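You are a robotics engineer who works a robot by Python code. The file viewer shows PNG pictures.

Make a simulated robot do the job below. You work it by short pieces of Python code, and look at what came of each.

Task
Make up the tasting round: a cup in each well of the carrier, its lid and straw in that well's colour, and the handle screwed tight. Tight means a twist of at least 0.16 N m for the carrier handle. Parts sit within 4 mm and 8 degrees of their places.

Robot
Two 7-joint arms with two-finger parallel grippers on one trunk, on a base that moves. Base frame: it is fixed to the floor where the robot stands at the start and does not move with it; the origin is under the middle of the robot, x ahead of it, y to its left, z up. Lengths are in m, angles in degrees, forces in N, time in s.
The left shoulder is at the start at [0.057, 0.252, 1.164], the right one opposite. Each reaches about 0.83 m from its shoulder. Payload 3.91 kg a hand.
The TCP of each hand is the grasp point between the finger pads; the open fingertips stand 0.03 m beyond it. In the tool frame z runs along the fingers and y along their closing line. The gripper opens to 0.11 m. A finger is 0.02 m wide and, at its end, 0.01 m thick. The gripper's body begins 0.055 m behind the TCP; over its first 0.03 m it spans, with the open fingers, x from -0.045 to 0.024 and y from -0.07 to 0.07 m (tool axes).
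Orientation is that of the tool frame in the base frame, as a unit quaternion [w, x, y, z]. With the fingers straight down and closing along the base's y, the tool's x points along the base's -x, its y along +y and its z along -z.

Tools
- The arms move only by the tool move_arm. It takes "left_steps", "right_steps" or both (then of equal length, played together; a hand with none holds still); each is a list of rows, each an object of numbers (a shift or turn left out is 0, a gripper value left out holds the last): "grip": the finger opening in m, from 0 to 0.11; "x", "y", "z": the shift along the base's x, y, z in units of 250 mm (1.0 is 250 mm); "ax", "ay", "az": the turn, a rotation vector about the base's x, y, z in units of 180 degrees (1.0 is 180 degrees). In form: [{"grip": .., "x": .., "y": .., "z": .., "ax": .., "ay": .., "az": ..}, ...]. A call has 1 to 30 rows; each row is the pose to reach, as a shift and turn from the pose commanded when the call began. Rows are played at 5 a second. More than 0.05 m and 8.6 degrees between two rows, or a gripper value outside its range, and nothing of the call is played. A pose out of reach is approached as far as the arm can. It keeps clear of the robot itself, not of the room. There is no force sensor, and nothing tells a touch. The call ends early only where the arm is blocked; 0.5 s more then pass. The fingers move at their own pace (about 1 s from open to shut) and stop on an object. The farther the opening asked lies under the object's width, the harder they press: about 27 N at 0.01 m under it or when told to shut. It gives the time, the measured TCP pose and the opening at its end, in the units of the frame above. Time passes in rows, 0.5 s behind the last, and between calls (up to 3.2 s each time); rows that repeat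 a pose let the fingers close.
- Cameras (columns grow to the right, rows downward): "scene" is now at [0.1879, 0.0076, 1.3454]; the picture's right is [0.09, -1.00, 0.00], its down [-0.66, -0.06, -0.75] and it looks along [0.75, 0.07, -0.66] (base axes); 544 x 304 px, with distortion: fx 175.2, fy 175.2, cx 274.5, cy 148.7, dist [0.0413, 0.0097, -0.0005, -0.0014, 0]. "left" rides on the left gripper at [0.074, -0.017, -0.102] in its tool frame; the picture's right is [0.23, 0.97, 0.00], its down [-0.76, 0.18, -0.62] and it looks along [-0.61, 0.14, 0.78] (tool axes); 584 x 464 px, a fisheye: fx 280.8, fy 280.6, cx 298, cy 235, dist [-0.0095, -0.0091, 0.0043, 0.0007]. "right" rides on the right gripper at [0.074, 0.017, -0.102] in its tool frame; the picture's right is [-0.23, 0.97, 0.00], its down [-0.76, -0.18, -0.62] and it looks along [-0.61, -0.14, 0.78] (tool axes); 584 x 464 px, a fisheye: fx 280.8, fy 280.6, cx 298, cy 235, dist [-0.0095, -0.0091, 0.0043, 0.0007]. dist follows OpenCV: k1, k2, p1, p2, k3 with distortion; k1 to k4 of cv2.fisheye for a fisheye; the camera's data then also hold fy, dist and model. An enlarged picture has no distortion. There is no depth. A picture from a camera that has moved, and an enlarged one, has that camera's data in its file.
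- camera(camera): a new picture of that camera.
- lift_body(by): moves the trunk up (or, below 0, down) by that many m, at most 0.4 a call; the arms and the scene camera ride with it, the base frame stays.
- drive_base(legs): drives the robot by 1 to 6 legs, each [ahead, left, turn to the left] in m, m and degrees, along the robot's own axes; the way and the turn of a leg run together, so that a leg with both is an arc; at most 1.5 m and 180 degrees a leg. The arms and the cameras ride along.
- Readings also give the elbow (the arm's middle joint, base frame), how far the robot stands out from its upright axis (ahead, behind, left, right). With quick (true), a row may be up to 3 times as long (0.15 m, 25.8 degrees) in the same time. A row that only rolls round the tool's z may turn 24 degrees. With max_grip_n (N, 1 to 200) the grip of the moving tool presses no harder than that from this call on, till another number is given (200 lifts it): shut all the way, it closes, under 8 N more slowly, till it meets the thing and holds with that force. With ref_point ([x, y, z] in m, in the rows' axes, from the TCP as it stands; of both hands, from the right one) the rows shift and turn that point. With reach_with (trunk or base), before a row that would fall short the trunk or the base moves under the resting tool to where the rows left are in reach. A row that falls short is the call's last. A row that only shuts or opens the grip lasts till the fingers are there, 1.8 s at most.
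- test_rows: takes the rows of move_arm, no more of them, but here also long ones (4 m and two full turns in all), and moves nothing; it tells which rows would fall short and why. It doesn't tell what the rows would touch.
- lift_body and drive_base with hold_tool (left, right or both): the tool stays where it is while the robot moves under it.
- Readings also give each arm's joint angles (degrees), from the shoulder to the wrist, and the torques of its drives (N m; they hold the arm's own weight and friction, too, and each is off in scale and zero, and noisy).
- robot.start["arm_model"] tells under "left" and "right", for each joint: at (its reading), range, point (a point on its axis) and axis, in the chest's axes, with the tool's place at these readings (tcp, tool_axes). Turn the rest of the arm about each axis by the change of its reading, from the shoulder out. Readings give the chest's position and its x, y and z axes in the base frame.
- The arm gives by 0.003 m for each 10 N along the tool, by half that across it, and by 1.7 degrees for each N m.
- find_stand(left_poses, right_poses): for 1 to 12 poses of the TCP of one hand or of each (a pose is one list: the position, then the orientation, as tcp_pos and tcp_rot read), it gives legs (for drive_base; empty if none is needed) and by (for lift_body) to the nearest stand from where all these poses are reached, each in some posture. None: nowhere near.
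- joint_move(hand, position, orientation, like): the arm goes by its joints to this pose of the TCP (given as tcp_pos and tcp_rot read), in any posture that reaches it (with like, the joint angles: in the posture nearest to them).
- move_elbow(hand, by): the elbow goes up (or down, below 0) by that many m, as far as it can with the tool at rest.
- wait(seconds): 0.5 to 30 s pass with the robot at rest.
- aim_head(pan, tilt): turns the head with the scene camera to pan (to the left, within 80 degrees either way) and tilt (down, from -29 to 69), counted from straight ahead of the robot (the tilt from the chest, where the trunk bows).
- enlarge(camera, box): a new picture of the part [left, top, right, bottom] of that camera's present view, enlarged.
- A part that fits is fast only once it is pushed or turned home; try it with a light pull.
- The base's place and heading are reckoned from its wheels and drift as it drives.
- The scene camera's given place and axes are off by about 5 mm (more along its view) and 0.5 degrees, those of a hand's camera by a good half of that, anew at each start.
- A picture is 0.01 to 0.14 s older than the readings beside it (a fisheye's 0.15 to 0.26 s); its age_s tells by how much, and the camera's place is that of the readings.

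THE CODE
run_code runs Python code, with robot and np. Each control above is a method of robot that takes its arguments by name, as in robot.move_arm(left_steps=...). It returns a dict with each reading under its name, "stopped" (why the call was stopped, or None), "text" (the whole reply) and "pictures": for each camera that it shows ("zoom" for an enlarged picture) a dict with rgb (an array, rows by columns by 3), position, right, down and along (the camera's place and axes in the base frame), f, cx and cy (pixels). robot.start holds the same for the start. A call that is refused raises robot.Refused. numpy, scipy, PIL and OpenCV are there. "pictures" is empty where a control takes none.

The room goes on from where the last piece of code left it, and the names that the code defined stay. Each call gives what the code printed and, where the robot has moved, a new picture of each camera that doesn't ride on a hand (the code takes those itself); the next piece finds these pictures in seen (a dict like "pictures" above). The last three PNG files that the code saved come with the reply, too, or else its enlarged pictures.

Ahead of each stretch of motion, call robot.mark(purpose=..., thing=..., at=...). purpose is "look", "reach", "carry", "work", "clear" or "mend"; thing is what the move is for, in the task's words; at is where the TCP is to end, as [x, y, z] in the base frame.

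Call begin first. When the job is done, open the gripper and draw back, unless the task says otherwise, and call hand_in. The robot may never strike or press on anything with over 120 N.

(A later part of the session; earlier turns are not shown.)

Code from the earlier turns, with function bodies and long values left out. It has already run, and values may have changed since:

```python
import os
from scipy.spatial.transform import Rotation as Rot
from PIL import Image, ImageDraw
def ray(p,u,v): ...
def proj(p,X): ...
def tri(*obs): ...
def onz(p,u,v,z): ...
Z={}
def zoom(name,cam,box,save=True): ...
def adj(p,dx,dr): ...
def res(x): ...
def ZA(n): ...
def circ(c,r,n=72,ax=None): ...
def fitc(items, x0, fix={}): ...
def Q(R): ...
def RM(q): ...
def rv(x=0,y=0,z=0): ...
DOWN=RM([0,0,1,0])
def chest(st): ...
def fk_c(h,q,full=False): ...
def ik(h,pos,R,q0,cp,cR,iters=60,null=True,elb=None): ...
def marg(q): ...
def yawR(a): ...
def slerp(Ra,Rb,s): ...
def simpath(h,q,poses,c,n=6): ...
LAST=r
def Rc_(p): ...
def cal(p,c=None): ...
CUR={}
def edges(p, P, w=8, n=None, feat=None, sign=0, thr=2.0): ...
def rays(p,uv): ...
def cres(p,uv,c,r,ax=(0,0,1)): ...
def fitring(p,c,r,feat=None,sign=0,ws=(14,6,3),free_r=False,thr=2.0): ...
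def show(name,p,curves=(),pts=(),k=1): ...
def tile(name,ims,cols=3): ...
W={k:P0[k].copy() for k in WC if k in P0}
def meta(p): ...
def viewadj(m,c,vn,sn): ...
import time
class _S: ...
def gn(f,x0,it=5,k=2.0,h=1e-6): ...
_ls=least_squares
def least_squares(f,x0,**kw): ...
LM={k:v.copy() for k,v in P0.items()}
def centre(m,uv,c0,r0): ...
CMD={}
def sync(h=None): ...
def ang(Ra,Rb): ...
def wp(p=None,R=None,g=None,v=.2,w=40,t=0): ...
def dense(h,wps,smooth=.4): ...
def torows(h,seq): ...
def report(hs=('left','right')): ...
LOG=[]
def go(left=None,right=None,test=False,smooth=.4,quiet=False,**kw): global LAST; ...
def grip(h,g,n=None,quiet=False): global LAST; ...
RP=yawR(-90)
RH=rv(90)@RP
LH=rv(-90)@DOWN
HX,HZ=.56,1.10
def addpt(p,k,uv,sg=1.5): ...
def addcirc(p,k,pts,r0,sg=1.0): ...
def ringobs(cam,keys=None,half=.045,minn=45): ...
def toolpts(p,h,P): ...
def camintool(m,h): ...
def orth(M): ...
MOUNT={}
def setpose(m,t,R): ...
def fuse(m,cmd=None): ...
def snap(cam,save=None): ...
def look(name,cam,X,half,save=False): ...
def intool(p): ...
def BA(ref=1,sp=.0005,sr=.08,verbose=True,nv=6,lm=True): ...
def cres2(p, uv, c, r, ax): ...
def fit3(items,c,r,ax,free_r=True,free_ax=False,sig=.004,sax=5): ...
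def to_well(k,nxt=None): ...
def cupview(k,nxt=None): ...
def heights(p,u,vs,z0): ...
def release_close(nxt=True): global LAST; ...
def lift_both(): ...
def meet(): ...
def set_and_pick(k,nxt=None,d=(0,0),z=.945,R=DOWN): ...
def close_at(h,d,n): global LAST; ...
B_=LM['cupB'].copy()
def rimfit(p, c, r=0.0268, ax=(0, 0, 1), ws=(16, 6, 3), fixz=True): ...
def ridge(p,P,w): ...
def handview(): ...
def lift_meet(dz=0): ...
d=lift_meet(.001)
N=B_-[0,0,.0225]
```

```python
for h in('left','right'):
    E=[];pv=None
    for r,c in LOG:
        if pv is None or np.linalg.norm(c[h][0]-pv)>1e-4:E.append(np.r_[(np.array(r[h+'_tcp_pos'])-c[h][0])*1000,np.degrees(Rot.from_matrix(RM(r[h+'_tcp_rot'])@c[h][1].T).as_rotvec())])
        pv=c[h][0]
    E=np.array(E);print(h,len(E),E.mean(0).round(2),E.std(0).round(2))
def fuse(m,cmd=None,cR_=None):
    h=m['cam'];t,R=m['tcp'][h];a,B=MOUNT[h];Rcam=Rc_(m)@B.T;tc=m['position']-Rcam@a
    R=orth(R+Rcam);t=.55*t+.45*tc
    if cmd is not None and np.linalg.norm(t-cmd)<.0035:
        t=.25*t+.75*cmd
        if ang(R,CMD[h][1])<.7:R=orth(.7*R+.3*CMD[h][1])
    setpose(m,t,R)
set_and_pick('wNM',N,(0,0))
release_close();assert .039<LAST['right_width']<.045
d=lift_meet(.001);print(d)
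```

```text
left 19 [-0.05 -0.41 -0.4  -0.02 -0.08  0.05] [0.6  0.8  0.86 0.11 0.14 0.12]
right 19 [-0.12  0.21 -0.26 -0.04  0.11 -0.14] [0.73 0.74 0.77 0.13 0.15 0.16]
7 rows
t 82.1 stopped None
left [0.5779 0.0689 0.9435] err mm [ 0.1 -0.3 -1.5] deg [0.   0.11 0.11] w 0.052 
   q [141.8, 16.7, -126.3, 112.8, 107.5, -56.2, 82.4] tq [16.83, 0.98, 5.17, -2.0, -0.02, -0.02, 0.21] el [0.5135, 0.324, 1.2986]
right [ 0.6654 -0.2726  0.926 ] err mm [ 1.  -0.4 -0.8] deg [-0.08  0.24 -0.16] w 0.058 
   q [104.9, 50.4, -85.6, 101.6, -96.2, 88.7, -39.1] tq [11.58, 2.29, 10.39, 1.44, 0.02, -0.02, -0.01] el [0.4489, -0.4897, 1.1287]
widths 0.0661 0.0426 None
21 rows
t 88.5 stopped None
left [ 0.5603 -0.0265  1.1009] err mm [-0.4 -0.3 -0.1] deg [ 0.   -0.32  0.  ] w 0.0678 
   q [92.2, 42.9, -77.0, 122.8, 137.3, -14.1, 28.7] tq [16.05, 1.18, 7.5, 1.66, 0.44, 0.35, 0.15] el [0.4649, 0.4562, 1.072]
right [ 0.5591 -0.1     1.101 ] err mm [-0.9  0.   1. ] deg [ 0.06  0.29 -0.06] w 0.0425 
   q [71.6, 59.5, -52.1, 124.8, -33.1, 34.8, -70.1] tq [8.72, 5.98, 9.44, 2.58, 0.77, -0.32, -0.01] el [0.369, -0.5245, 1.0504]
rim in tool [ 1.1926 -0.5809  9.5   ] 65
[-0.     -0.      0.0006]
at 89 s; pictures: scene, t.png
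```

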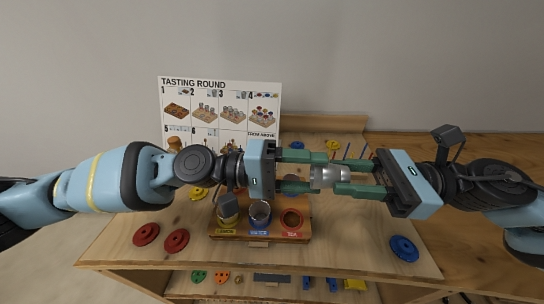

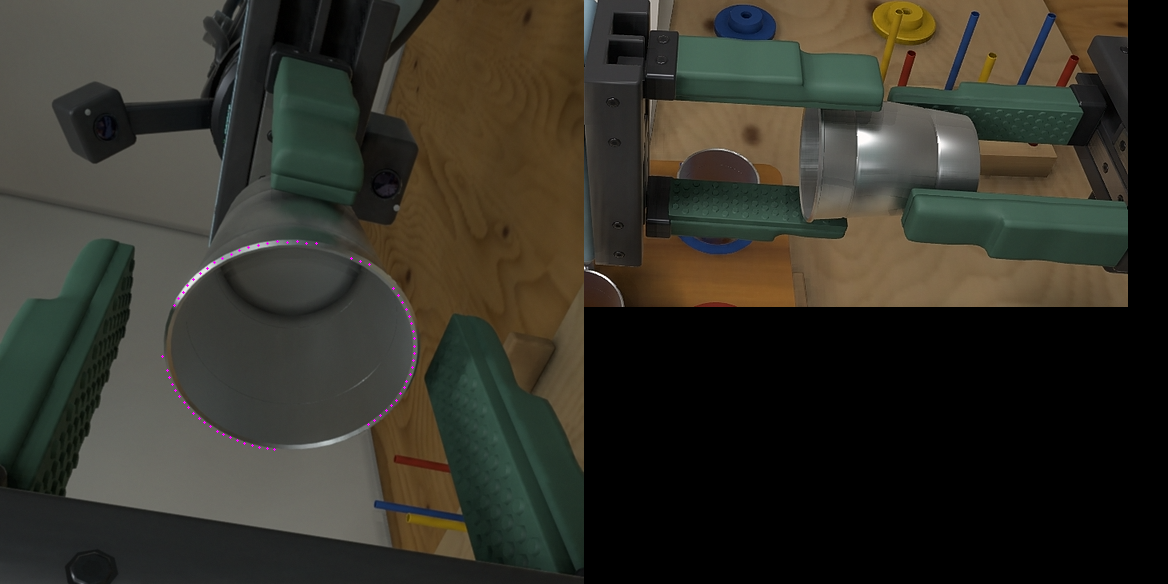

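```python
grip('left',0,12,quiet=True);print(LAST['left_width']);assert .049<LAST['left_width']<.055
BA(nv=4,lm=['blu1','yel2','blu2','wNR','wNM','wNL','red1','red2','yel1'])
w=W['wNR'];b=LM['blu1']
robot.mark(purpose='carry',thing='cup',at=[float(w[0]),float(w[1]),.945])
grip('right',.06,quiet=True)
go(left=[wp(CMD['left'][0]+[0,.025,0],v=.12),wp([w[0],w[1]+.01,1.05],DOWN),wp([w[0],w[1],1.01],v=.12),wp([w[0],w[1],.987],v=.1)],
   right=[wp(CMD['right'][0]+[0,-.03,0],v=.14),wp([b[0],b[1],.98],RP,.05),wp([b[0],b[1],.935],v=.1)])
for c_ in('scene','left','right'):snap(c_)
cupview('wNR')
p=look('lid','right',b-[0,0,.005],.04);show('a',p,[b[None]])
```

```text
0.0522
cost 32.7 n 298 max 1.8 stands {0: array([ 0.0011,  0.0005, -0.0023]), 1: array([0., 0., 0.])} FG [ 9.6585  0.9313 29.2437]
scene [-3.5  2.2  7.5] [-0.09 -0.18  0.3 ] sd [1.  1.  0.8]
left [-0.5 -2.6 -2.9] [ 0.17 -0.16  0.02] sd [0.2 0.5 0.5]
right [ 1.1 -2.2  1.6] [ 0.   -0.17 -0.09] sd [0.3 0.4 0.7]
 view 18 left [0.4 0.1 0.8] [ 0.   -0.05  0.01]
 view 42 right [-0.2  0.1 -0.1] [ 0.02  0.03 -0.03]
 view 40 scene [-0. -0. -0.] [ 0.    0.01 -0.  ]
 view 41 left [ 0.2 -0.2 -0. ] [-0.   -0.02  0.05]
wNL [0.5753 0.1512 0.8988] [0.5 0.4 0.6]
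wNM [0.5778 0.0693 0.8989] [0.4 0.3 0.6]
red1 [0.5203 0.2751 0.8792] [0.6 0.6 0.7]
red2 [0.5318 0.3611 0.8792] [0.7 0.8 0.7]
yel1 [0.6633 0.2813 0.8792] [0.7 0.6 0.7]
blu1 [ 0.5499 -0.2857  0.8793] [0.5 0.5 0.7]
wNR [ 0.5804 -0.0126  0.8987] [0.4 0.3 0.6]
yel2 [ 0.9325 -0.1837  0.8792] [1.3 0.7 0.7]
18 rows
t 94.7 stopped None
left [ 0.579  -0.0133  0.9868] err mm [-1.4 -0.7 -0.2] deg [-0.11 -0.23  0.  ] w 0.0521 
   q [144.8, 4.6, -121.0, 102.6, 118.1, -59.4, 81.8] tq [17.42, 4.3, 5.39, -3.01, 0.12, -0.02, 0.18] el [0.5114, 0.2501, 1.3224]
right [ 0.5512 -0.2852  0.9348] err mm [ 1.3  0.5 -0.2] deg [ 0.16  0.   -0.08] w 0.0502 
   q [95.4, 64.7, -76.0, 127.3, -97.9, 92.3, -28.7] tq [8.37, 3.2, 9.16, 1.38, 0.03, -0.02, -0.02] el [0.3776, -0.542, 1.1185]
at 95 s; pictures: scene, t.png, a.png
```

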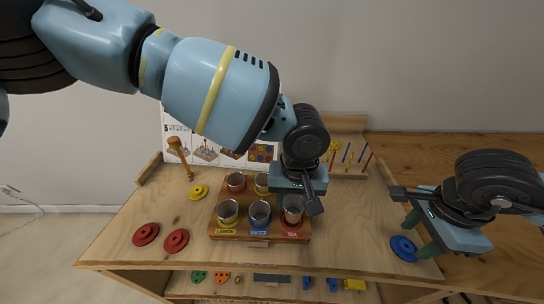

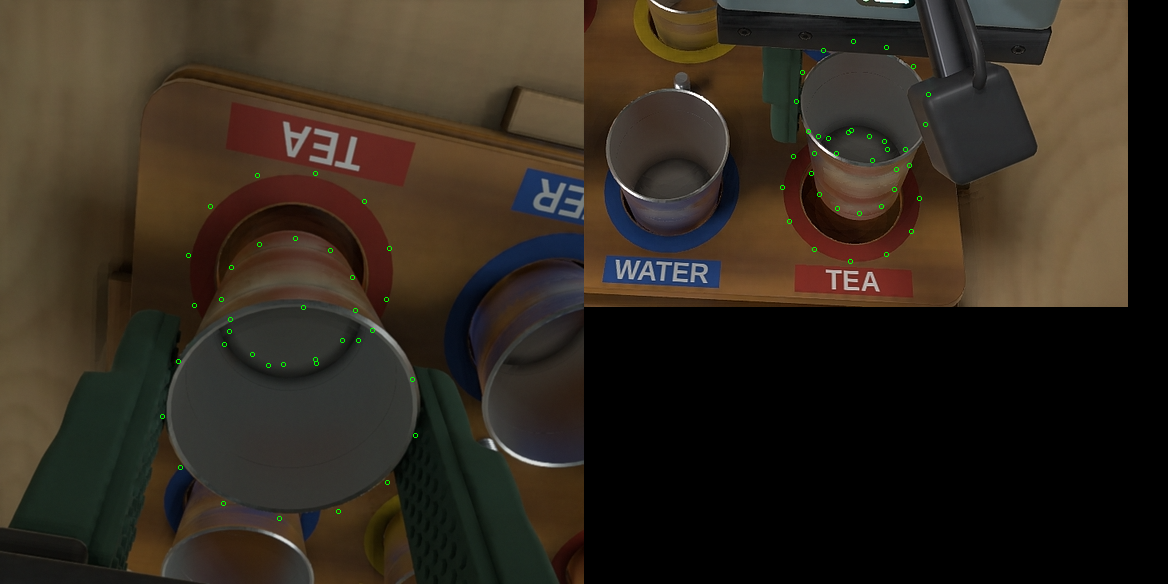

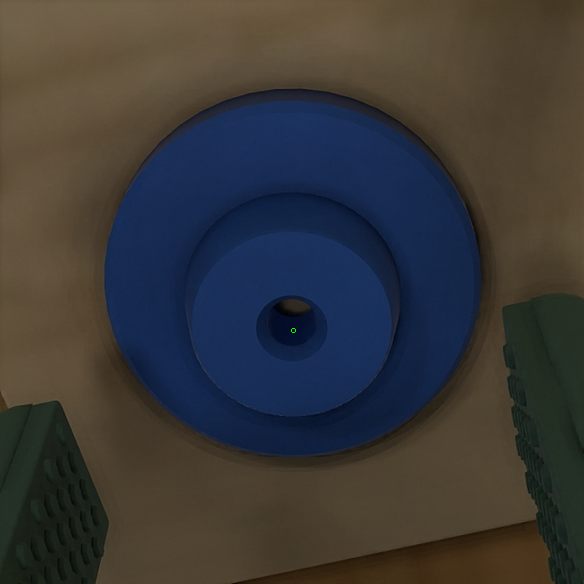

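```python
addpt(Z['lid'],'blu1',(292,328),1.5)
def ring_rz(items,cxy,z0,r0):
    # items: (pic, centre pixel of the knob top, points); radius and height relative to the knob top
    def f(x):
        r=[]
        for p,cp_,pts in items:
            q=cal(p);c=onz(q,*cp_,.8793);r+=list(cres(q,np.array(pts,float),[c[0],c[1],x[0]],x[1])*1000)
        return r
    s=_ls(f,[z0,r0],x_scale=.001);return round((s.x[0]-.8793)*1000,1),round(s.x[1]*1000,2),round(float(np.abs(s.fun).max()),2)
a,b2,b3,y=Z['lid'],Z['blu1_r2'],Z['blu1_r'],Z['yel1_l']
ca,cb2,cb3,cy=(292,328),(331,318),(243,313),(261,299)
print('funnel',ring_rz([(a,ca,[(256,328),(328,328),(292,295),(292,361)])],0,.8793,.005))
print('bore',ring_rz([(a,ca,[(269,322),(315,322),(292,346),(292,302)]),(b2,cb2,[(313,308),(357,315),(338,332)])],0,.877,.0035))
print('knobtop',ring_rz([(a,ca,[(193,325),(392,325),(292,232),(292,416)]),(b2,cb2,[(241,295),(420,335),(305,238),(360,393)])],0,.8793,.015))
print('knobbase',ring_rz([(a,ca,[(186,292),(399,292),(292,194)]),(b2,cb2,[(330,202),(447,310),(400,225),(275,222)]),(y,cy,[(80,295),(280,125),(150,172)])],0,.869,.016))
print('disctop',ring_rz([(a,ca,[(104,275),(292,102),(292,455),(478,275)]),(b2,cb2,[(180,240),(305,127),(400,428),(522,310),(260,375)]),(b3,cb3,[(240,97),(38,260),(240,408),(443,255)])],0,.869,.029))
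print('discbot',ring_rz([(a,ca,[(292,88),(200,118),(385,116)]),(b2,cb2,[(325,113),(430,148),(505,225)]),(b3,cb3,[(240,72),(120,110),(360,107)])],0,.864,.029))
```

```text
funnel (np.float64(0.2), np.float64(5.2), 0.02)
bore (np.float64(-1.5), np.float64(3.49), 0.31)
knobtop (np.float64(0.1), np.float64(14.45), 0.17)
knobbase (np.float64(-10.2), np.float64(16.02), 0.57)
disctop (np.float64(-11.2), np.float64(28.53), 0.74)
discbot (np.float64(-17.2), np.float64(28.07), 0.52)
at 95 s; pictures: none, as the robot has not moved
```

```python
w=W['wNR'][:2]+[.0018,0];b=onz(cal(Z['lid']),292,328,.8793);print(b)
go(left=[wp([w[0],w[1],.97],v=.08),wp([w[0],w[1],.9452],v=.04)],right=[wp([b[0],b[1],.91],g=.044,v=.06),wp([b[0],b[1],.8992],v=.03)])
robot.mark(purpose='clear',thing='cup',at=[float(v) for v in CMD['left'][0]])
LAST=robot.move_arm(left_steps=[{'grip':.066}],right_steps=[{'grip':0}],max_grip_n=20);CMD['left'][2]=.066;CMD['right'][2]=0;report()
for c_ in('scene','left','right'):snap(c_)
tile('t',[show(None,look('lid','right',b-[0,0,.005],.04),[b[None]]),show(None,look('a','left',W['wNR']+[0,0,.03],.05)),show(None,look('a','scene',b,.05))])
```

```text
[ 0.5498 -0.2853  0.8793]
7 rows
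t 96.3 stopped None
left [ 0.5819 -0.0146  0.9462] err mm [-0.3 -2.   1. ] deg [-0.11 -0.23  0.11] w 0.0521 
   q [141.0, 2.5, -124.4, 101.6, 114.6, -55.3, 83.2] tq [16.39, 2.88, 4.62, -2.41, -0.08, 0.07, 0.21] el [0.5231, 0.2385, 1.2988]
right [ 0.5495 -0.2842  0.9001] err mm [-0.3  1.1  0.9] deg [ 0.16  0.   -0.  ] w 0.0443 
   q [91.3, 64.2, -78.2, 126.2, -102.9, 88.5, -29.0] tq [7.97, 4.54, 8.92, 2.02, -0.08, -0.08, -0.03] el [0.3738, -0.5394, 1.1031]
t 97.7 stopped None
left [ 0.582  -0.0135  0.9441] err mm [-0.2 -0.9 -1.1] deg [-0.11 -0.23  0.11] w 0.066 
   q [141.0, 2.5, -124.5, 101.7, 114.4, -55.2, 83.4] tq [18.31, 3.59, 5.55, -2.46, 0.12, -0.06, 0.17] el [0.5222, 0.2403, 1.2991]
right [ 0.5492 -0.2843  0.9   ] err mm [-0.6  1.   0.8] deg [ 0.16  0.   -0.08] w 0.0296 
   q [91.3, 64.3, -78.2, 126.3, -102.9, 88.6, -29.0] tq [8.39, 3.99, 9.12, 1.98, 0.03, -0.03, -0.02] el [0.3738, -0.5394, 1.1031]
at 98 s; pictures: scene, t.png
```

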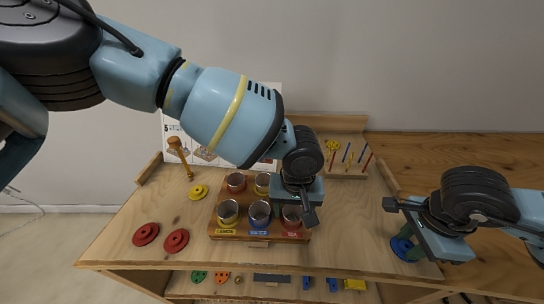

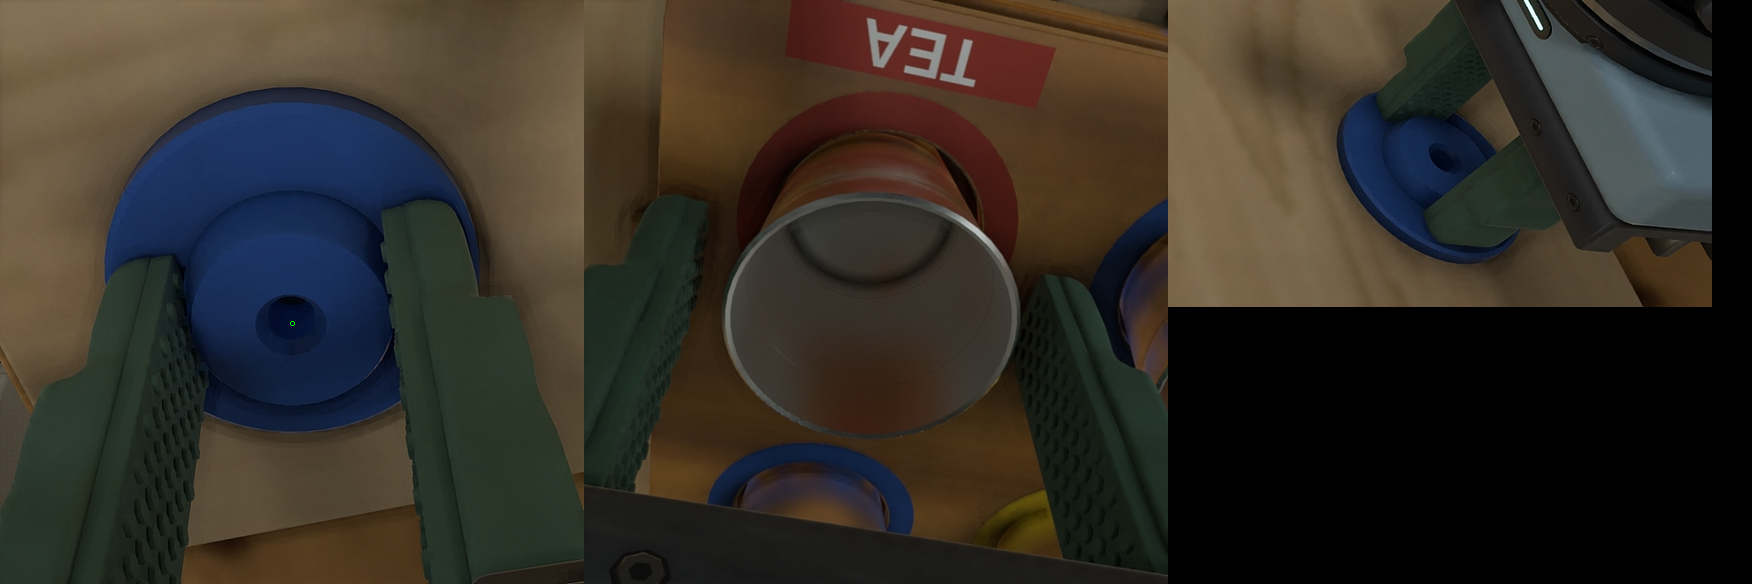

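```python
w=W['wNM'];r2=LM['red2'];l=CMD['left'][0];r=CMD['right'][0]
robot.mark(purpose='carry',thing='blue lid',at=[float(w[0]),float(w[1]),.967])
go(left=[wp([l[0],l[1],.975],v=.1),wp([l[0],l[1]+.005,1.01],v=.15),wp([r2[0]+.005,r2[1]-.04,1.0],g=.05,v=.22),wp([r2[0],r2[1],.97],v=.15),wp([r2[0],r2[1],.935],v=.1)],
   right=[wp(r+[0,0,.03],v=.08),wp([r[0]+.01,r[1]+.1,1.01],v=.18),wp([w[0],w[1]-.03,1.01],v=.18),wp([w[0],w[1],1.0],v=.1)])
for c_ in('scene','left','right'):snap(c_)
RIMZ=.935
tile('t',[show(None,look('al','right',[w[0],w[1],.95],.055)),show(None,look('as','scene',[w[0],w[1],.95],.055)),show(None,look('lidL','left',r2-[0,0,.005],.04),[r2[None]])])
tile('t0',[show(None,CUR['left']),show(None,CUR['right'])])
```

```text
16 rows
t 101.4 stopped None
left [0.5324 0.3613 0.9351] err mm [0.6 0.2 0.1] deg [-0.11 -0.23  0.  ] w 0.0512 
   q [137.7, 77.7, -123.2, 128.3, 87.3, -78.9, 49.6] tq [10.09, -4.41, 6.03, -0.39, 0.02, 0.02, 0.21] el [0.3139, 0.5721, 1.1884]
right [0.5779 0.0688 1.0008] err mm [ 0.1 -0.5  0.8] deg [ 0.16  0.   -0.08] w 0.0296 
   q [111.3, 2.2, -82.2, 93.3, -92.4, 97.7, 0.5] tq [12.16, -0.09, 10.28, 1.18, -0.1, -0.08, 0.02] el [0.5524, -0.2347, 1.1493]
at 101 s; pictures: scene, t.png, t0.png
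```

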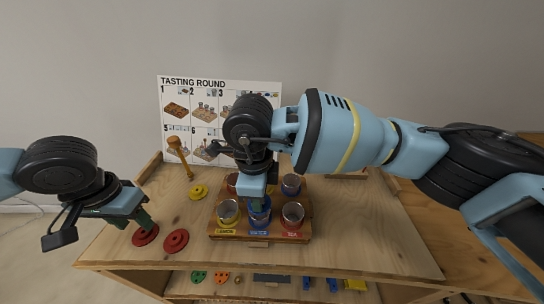

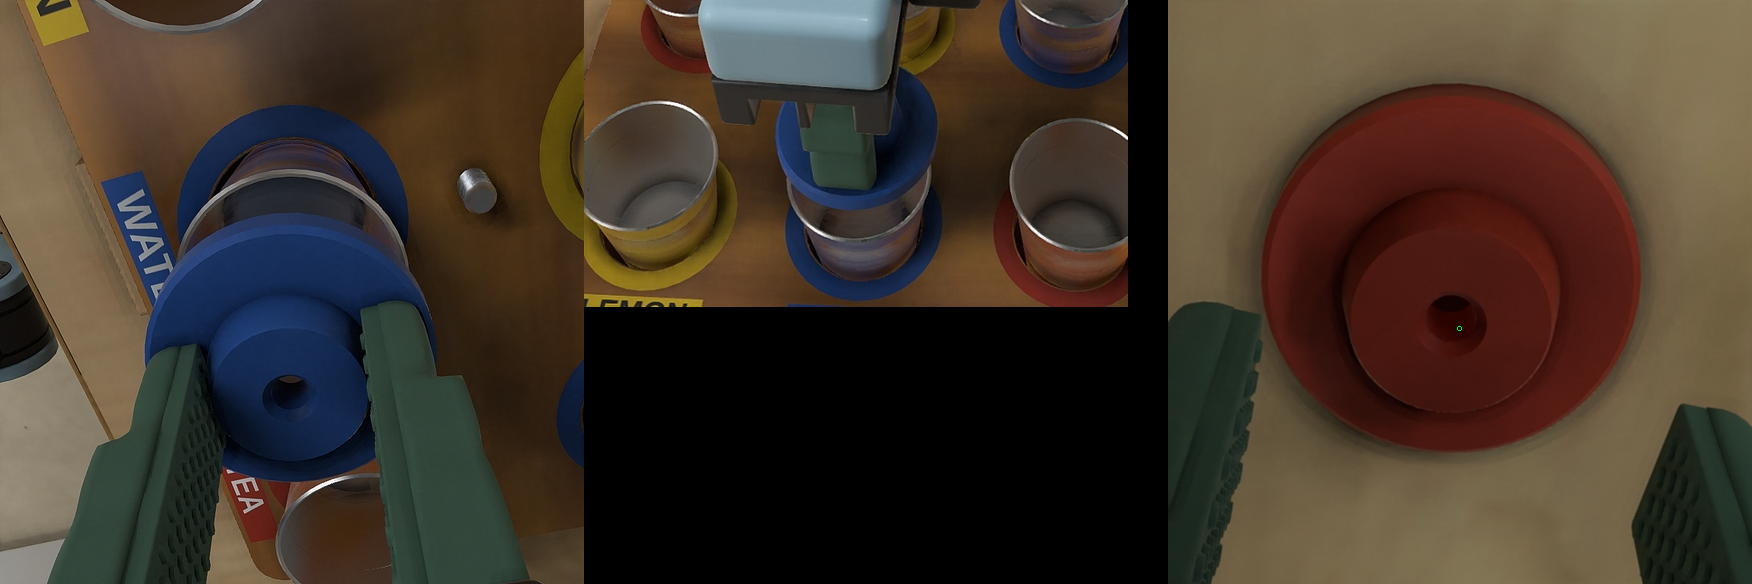

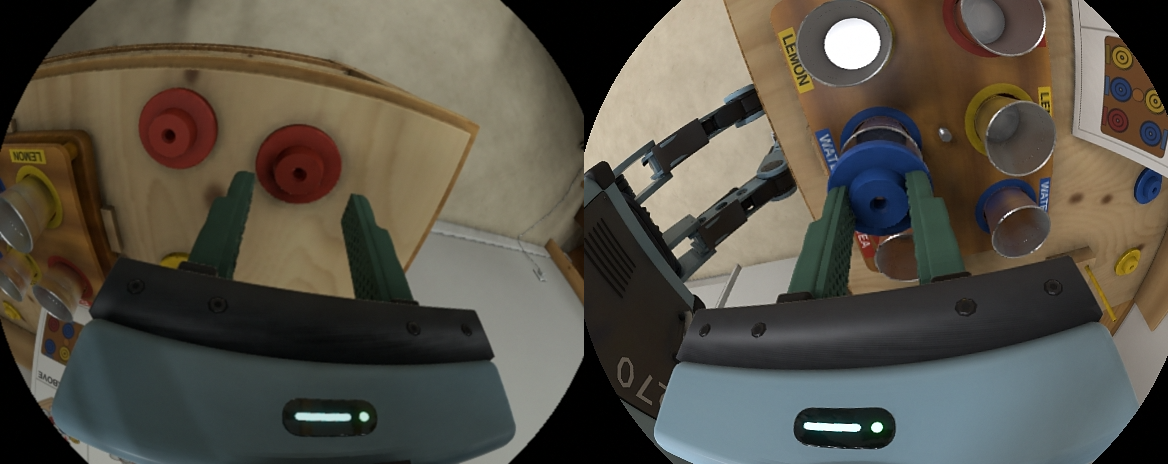

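```python
ims=[];RIM={}
for k in W:
    its=[]
    for c_ in('right','scene'):
        c0=np.r_[W[k][:2],RIMZ]
        try:
            p=look('r_'+k+c_,c_,c0,.036);c,uv=rimfit(p,c0,ws=(20,8,3))
        except Exception as e:print(k,c_,e);continue
        print(k,c_,((c-c0)*1000).round(1),len(uv));its.append((p,uv));im=show(None,p,[],[uv]);ims.append(im.resize((im.width*2//3,im.height*2//3)))
    if len(its)==2:
        c,r,a,e=fit3(its,c0,.0263,(0,0,1.));print('   ',c,r,e,((c-c0)*1000).round(1));RIM[k]=c
tile('t',ims,4)
```

```text
wNL right [0.5 0.4 0. ] 76
wNL scene [ 0.8 -1.1  0. ] 73
    [0.5758 0.1515 0.9346] 0.02652674917666625 1.7950734627883715 [ 0.6  0.3 -0.4]
wNM right [0.2 1.1 0. ] 39
wNM scene [0.7 0.1 0. ] 45
    [0.5782 0.07   0.935 ] 0.02647831462635031 1.3763506294794108 [0.4 0.7 0. ]
wFL right [-0.3  0.8  0. ] 56
wFL scene [-0.7 -0.7  0. ] 50
    [0.6717 0.1547 0.9332] 0.02634444432467979 0.8190142256870997 [ 0.5  0.6 -1.8]
wFM right [ 0.3 -0.1  0. ] 67
wFM scene [-0.6 -0.7  0. ] 11
    [0.6746 0.0715 0.9336] 0.02664210301912415 0.5067238314290121 [ 0.9 -0.7 -1.4]
wFR right [1.2 0.4 0. ] 70
wFR scene [1.1 0.4 0. ] 75
    [ 0.6774 -0.0092  0.935 ] 0.026265209651827957 0.3769656811925232 [ 1.2  0.4 -0. ]
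wNR right [-0.2 -1.4  0. ] 40
wNR scene [ 0.7 -1.5  0. ] 83
    [ 0.5807 -0.0139  0.9353] 0.026338127604452848 0.9306266134457789 [ 0.3 -1.3  0.3]
at 101 s; pictures: t.png
```

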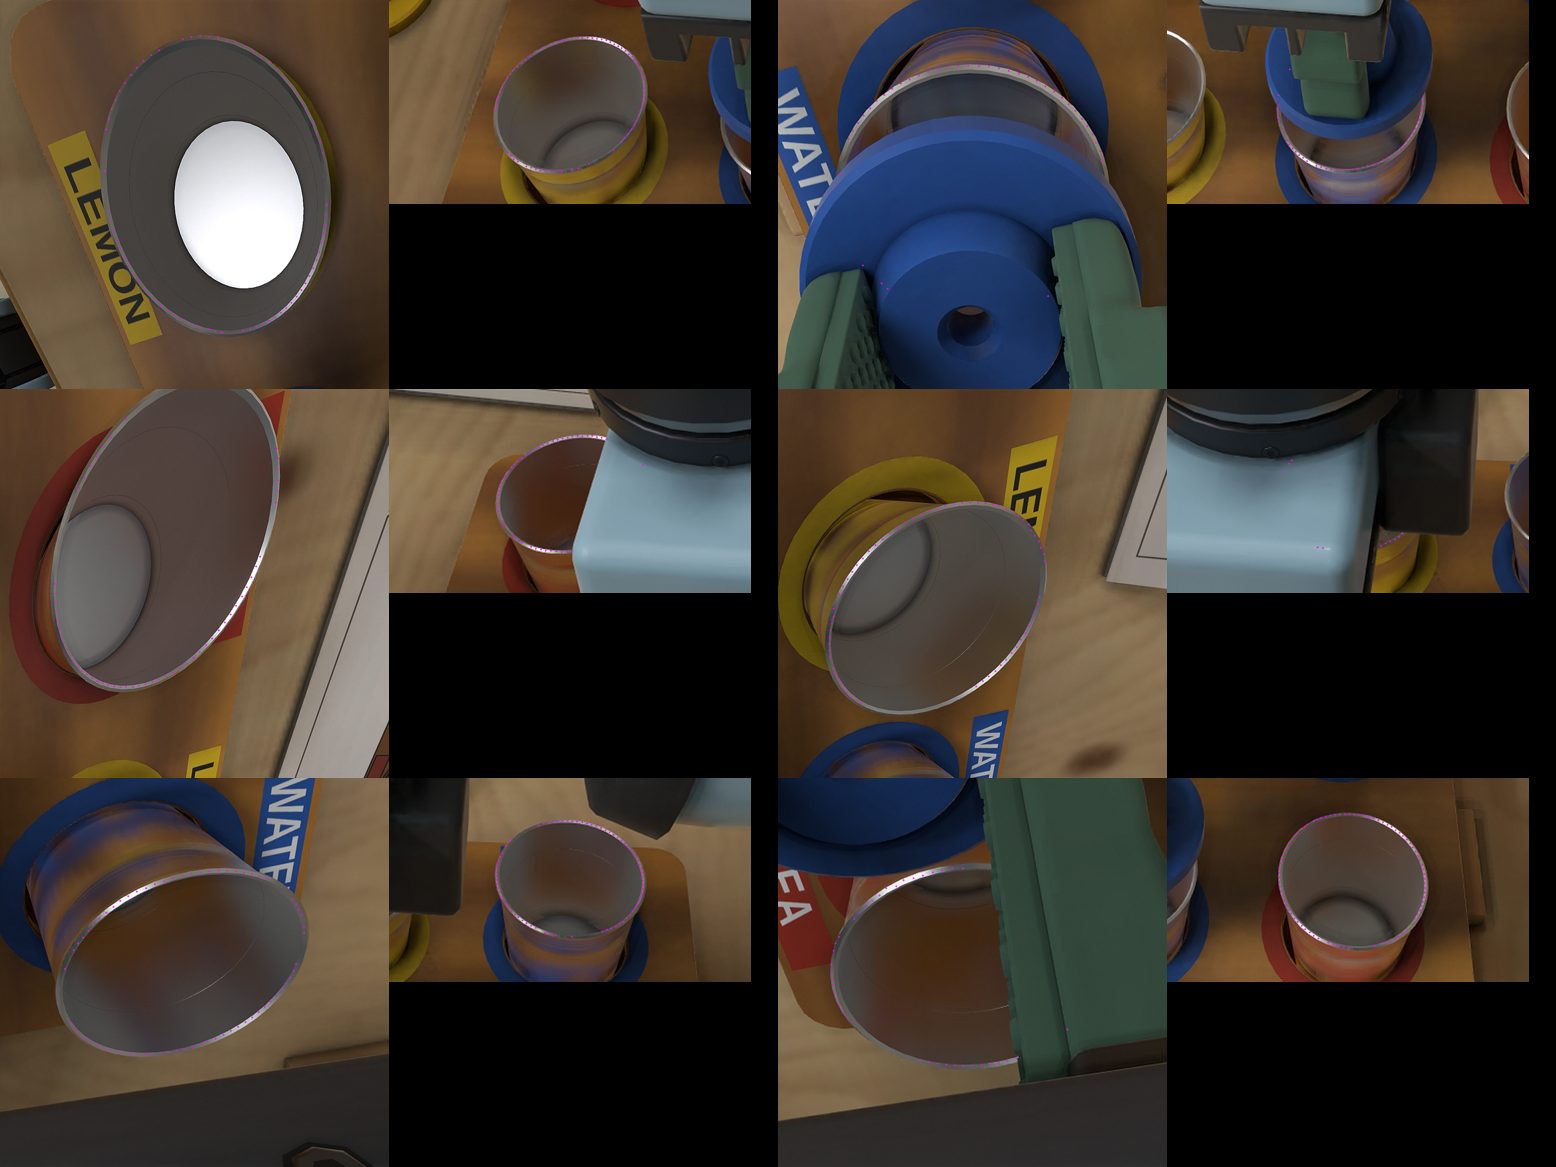

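```python
def lidtool(p,uv,z=.0199):
    o,d=ray(cal(intool(p)),*uv);return o+d*(z-o[2])/d[2]
def force(h,a,b):
    q=b[h+'_joint angles'];T,Rt,pts,axs=fk_c(h,q,True);c,R=chest(b)
    Jv=np.cross(axs,T-pts)@R.T;dt=np.array(b[h+'_joint torques'])-a[h+'_joint torques'];w=1/np.array([.5,.5,.4,.3,.1,.1,.1])
    return -np.linalg.lstsq(Jv*w[:,None],dt*w,rcond=None)[0]
lt=lidtool(Z['al'],(287,397));print('lid in tool',lt*1000)
tgt=np.r_[W['wNM'][:2]+[.0003,.0009],0]-(RP@lt)*[1,1,0];print(tgt)
go(right=[wp([tgt[0],tgt[1],.985],v=.06),wp([tgt[0],tgt[1],.9715],v=.03)])
FREE=LAST
def lidview(h,k,n='t'):
    for c_ in('scene',h):snap(c_)
    c=np.r_[W[k][:2],.935];tile(n,[show(None,look('al',h,c,.04)),show(None,look('as','scene',c,.035),k=2)])
lidview('right','wNM')
```

```text
lid in tool [-0.0587 -0.5258 19.9   ]
[0.5786 0.0702 0.    ]
6 rows
t 102.8 stopped None
right [0.5791 0.07   0.9713] err mm [ 0.5 -0.2 -0.2] deg [ 0.16  0.   -0.08] w 0.0296 
   q [108.9, 2.2, -84.4, 93.0, -95.0, 95.4, 0.1] tq [12.17, 0.14, 10.14, 1.42, -0.09, -0.06, 0.02] el [0.5456, -0.2354, 1.133]
at 103 s; pictures: scene
```

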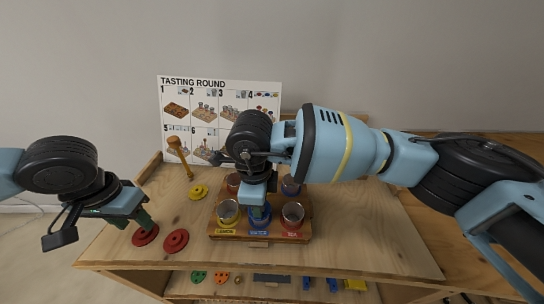

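```python
lidview('right','wNM','u');print(os.path.getmtime('t.png'),os.path.getmtime('u.png'),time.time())
```

```text
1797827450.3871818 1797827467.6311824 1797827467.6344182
at 103 s; pictures: none, as the robot has not moved
```

View /workdir/runs/start0/u.png

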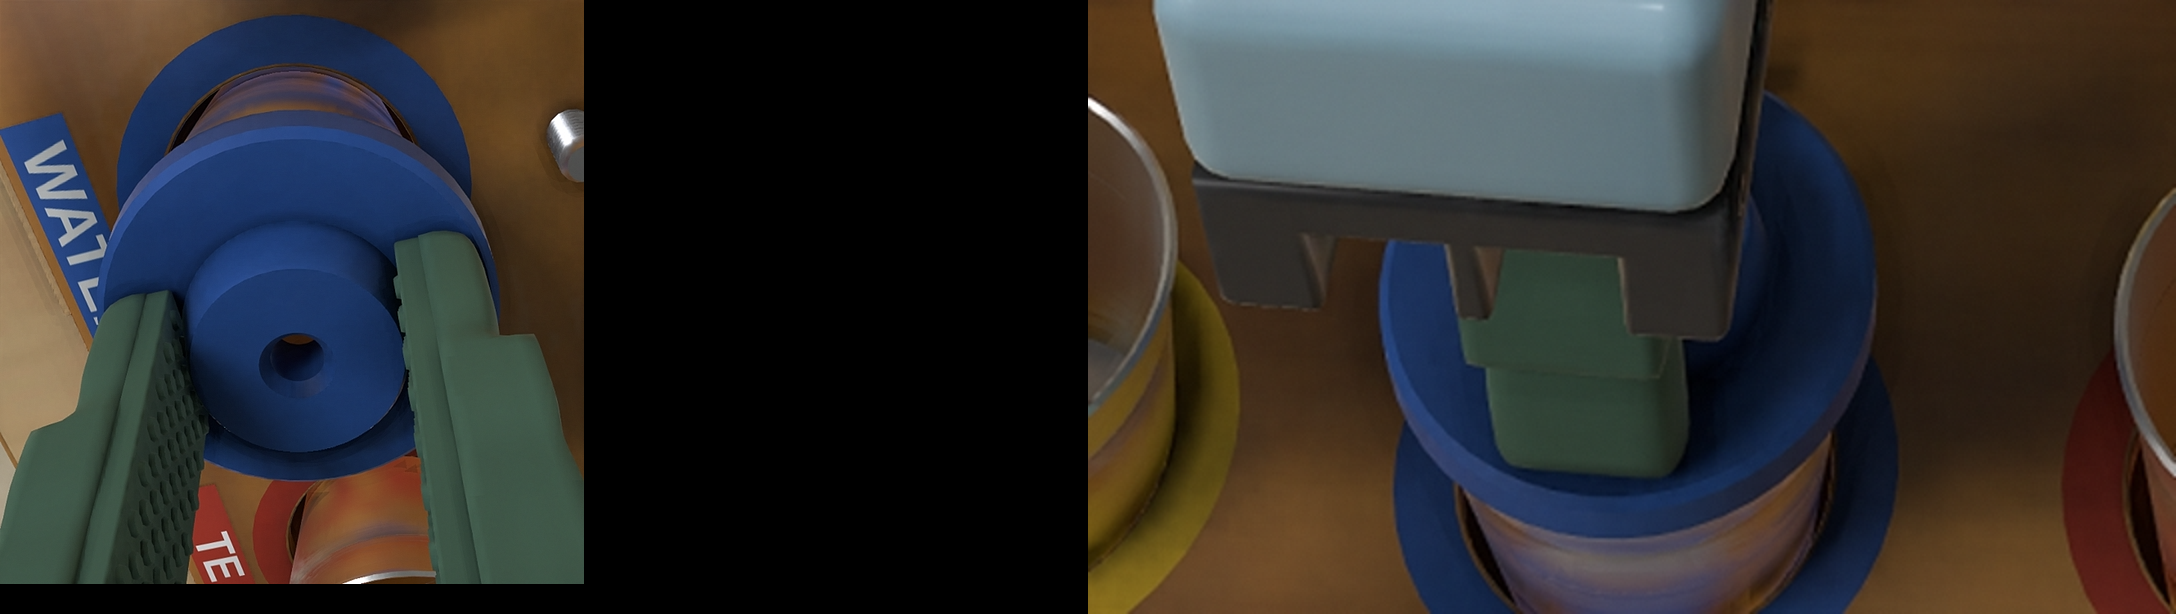

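```python
def tile(name,ims,cols=3):
    rows=[ims[i:i+cols] for i in range(0,len(ims),cols)]
    T=Image.new('RGB',(max(sum(i.width for i in r) for r in rows),sum(max(i.height for i in r) for r in rows)));y=0
    for r in rows:
        x=0
        for i in r:T.paste(i,(x,y));x+=i.width
        y+=max(i.height for i in r)
    T.save(name+'.png')
def zmeas(h):
    r=robot.camera(camera=h);p=r['pictures'][h];a,B=MOUNT[h];tc=p['position']-Rc_(p)@B.T@a
    T,Rt=fk_c(h,LAST[h+'_joint angles']);c,R=chest(LAST)
    return round(LAST[h+'_tcp_pos'][2],4),round(tc[2],4),round((c+R@T)[2],4)
robot.mark(purpose='work',thing='blue lid',at=[float(tgt[0]),float(tgt[1]),.967])
print(zmeas('right'))
for z in(.9655,.9605):
    go(right=[wp([tgt[0],tgt[1],z],v=.015)],smooth=.2,quiet=True);print(z,zmeas('right'),force('right',FREE,LAST).round(1),LAST['right_width'],LAST['right_joint torques'])
    lidview('right','wNM','u%d'%(z*1e4))
```

```text
(0.9713, np.float64(0.9715), np.float64(0.9723))
0.9655 (0.9675, np.float64(0.9674), np.float64(0.9688)) [-1.  -1.   6.7] 0.0296 [10.39, -0.18, 7.73, 1.02, -0.32, -0.22, 0.01]
0.9605 (0.9673, np.float64(0.9671), np.float64(0.9672)) [-1.3 -1.8 16. ] 0.0296 [8.0, -0.39, 4.14, 0.49, -0.31, -0.39, -0.05]
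at 104 s; pictures: scene, u9655.png, u9605.png
```

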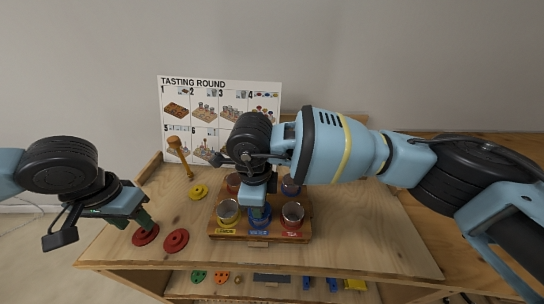

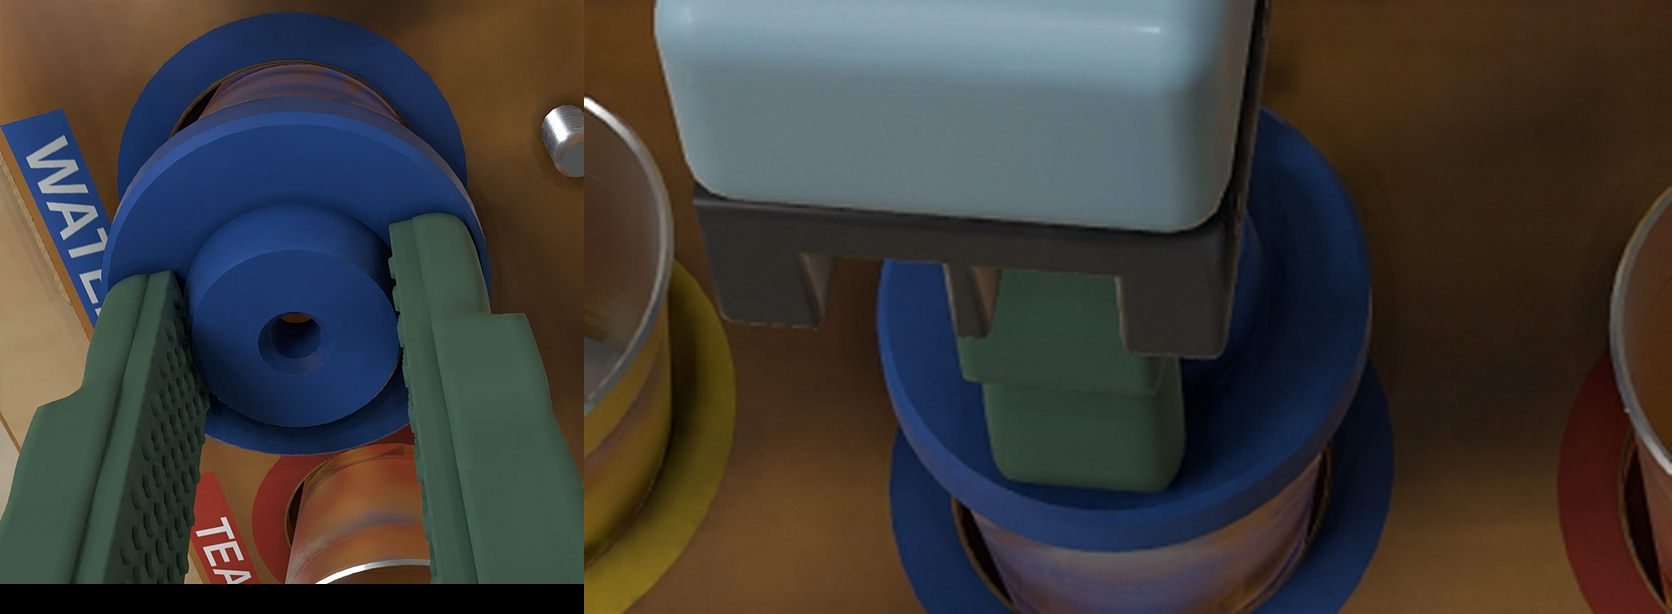

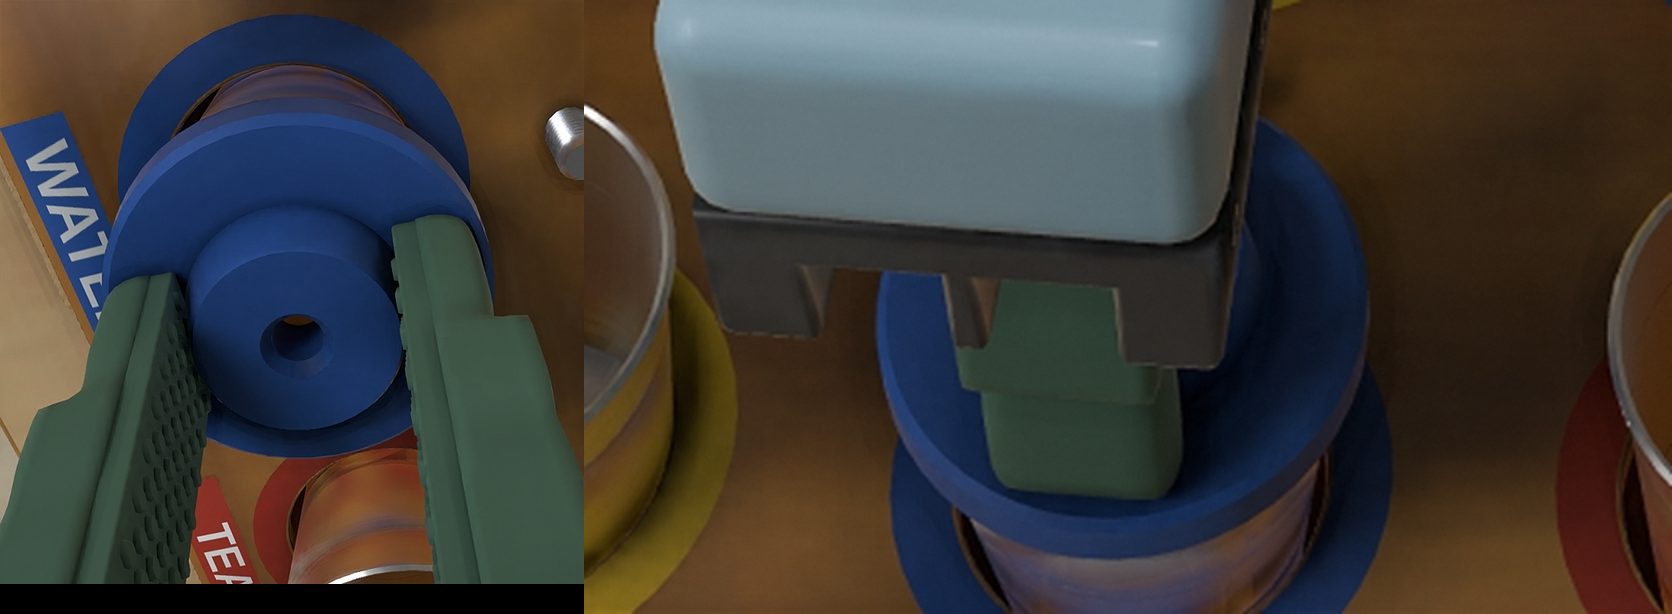

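```python
for z in(.957,.971):
    go(right=[wp([tgt[0],tgt[1],z],v=.025)],smooth=.2,quiet=True);print(z,zmeas('right'),force('right',FREE,LAST).round(1),LAST['right_width'],LAST['right_joint torques'])
    lidview('right','wNM','u%d'%(z*1e4))
```

```text
0.957 (0.9671, np.float64(0.9669), np.float64(0.9673)) [-1.4 -2.5 25. ] 0.0296 [5.63, -0.37, 0.6, 0.31, -0.32, -0.53, -0.07]
0.971 (0.9706, np.float64(0.97), np.float64(0.9693)) [ 0.3  0.8 -1.9] 0.0296 [12.8, 0.57, 10.69, 1.27, 0.02, 0.06, 0.01]
at 106 s; pictures: scene, u9570.png, u9710.png
```

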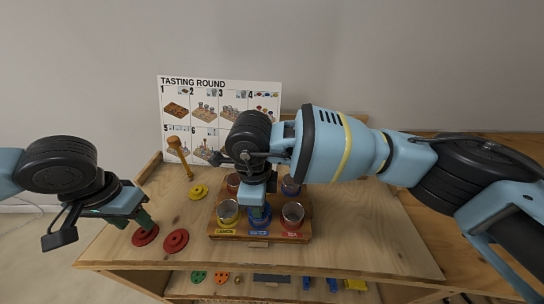

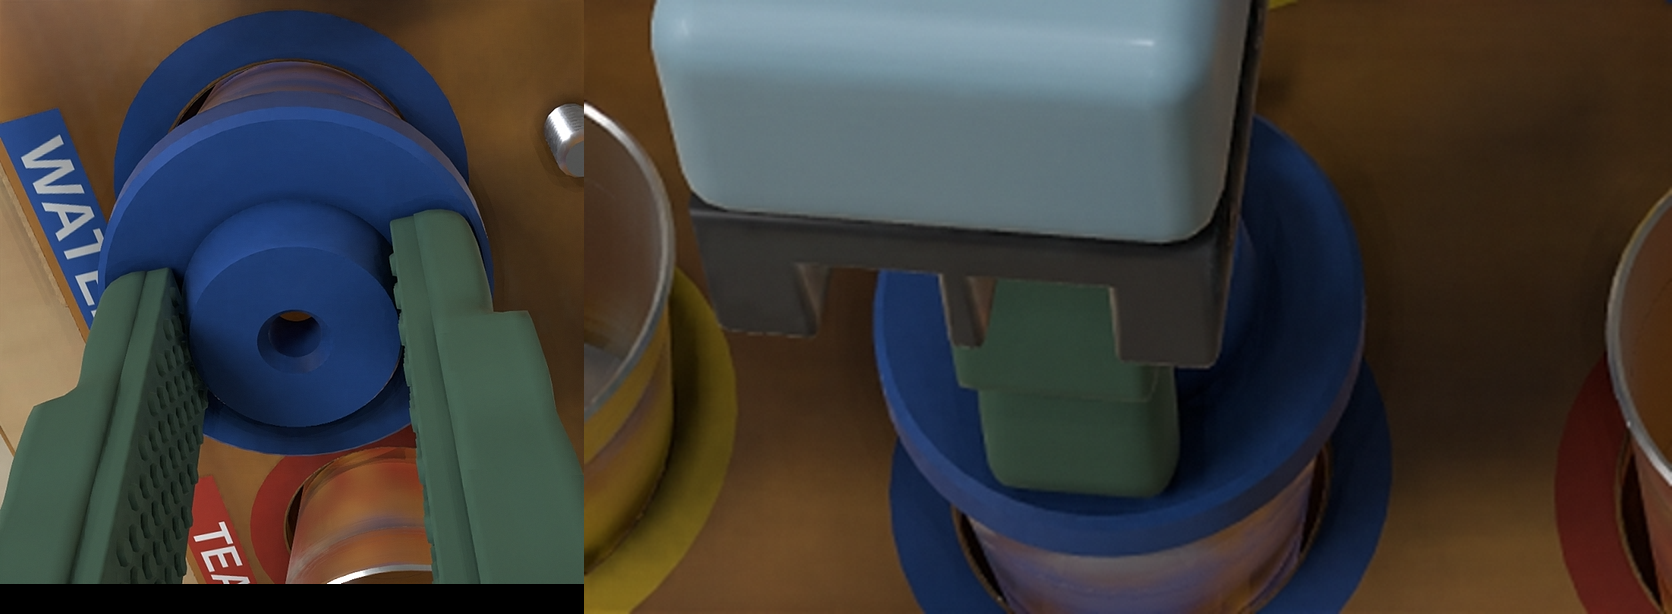

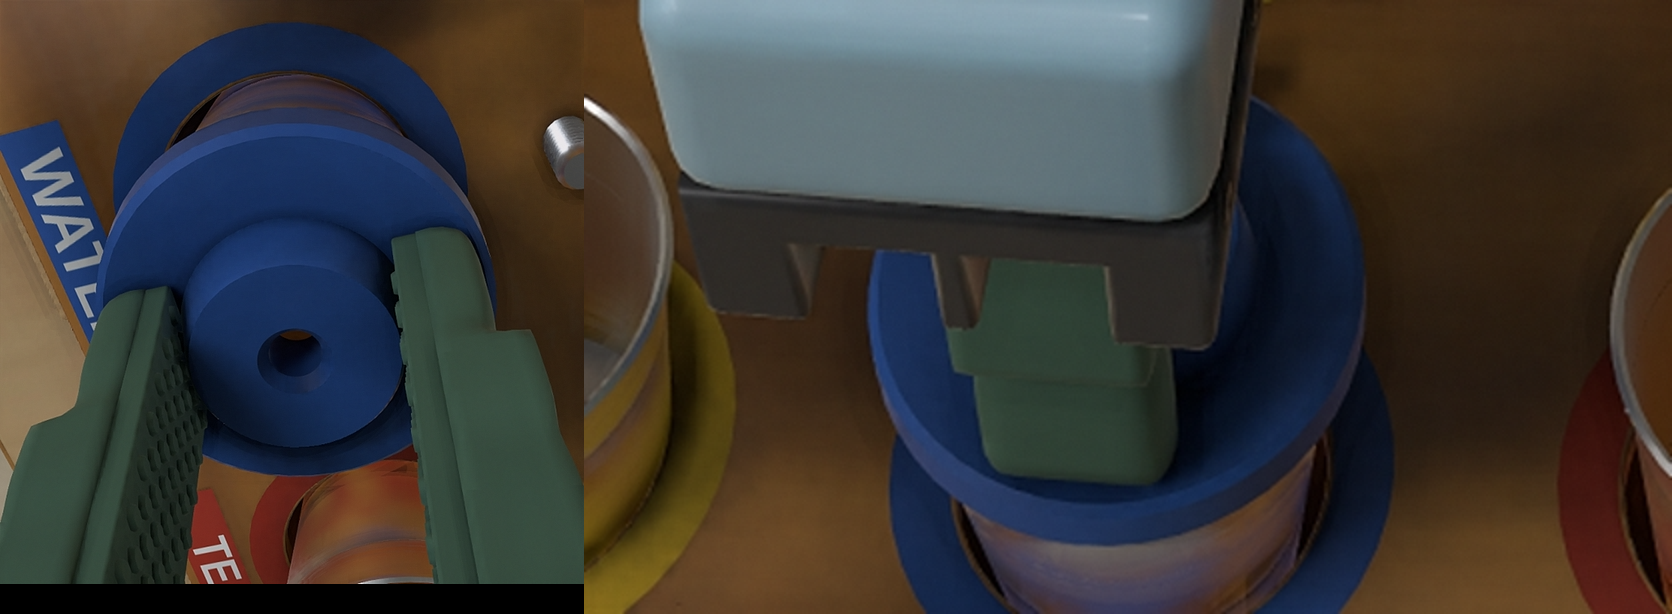

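```python
from PIL import ImageOps
a=[Image.open(n).crop((150,30,450,200)).resize((600,340),Image.BICUBIC) for n in('u.png','u9570.png','u9710.png')]
b=[Image.open('u.png').crop((1088+330,440,1088+830,614))]+[Image.open(n).crop((584+330,440,584+830,614)) for n in('u9570.png','u9710.png')]
b=[i.resize((600,209),Image.BICUBIC) for i in b]
tile('t',[ImageOps.autocontrast(i) for i in a+b],3)
```

```text
at 106 s; pictures: t.png
```

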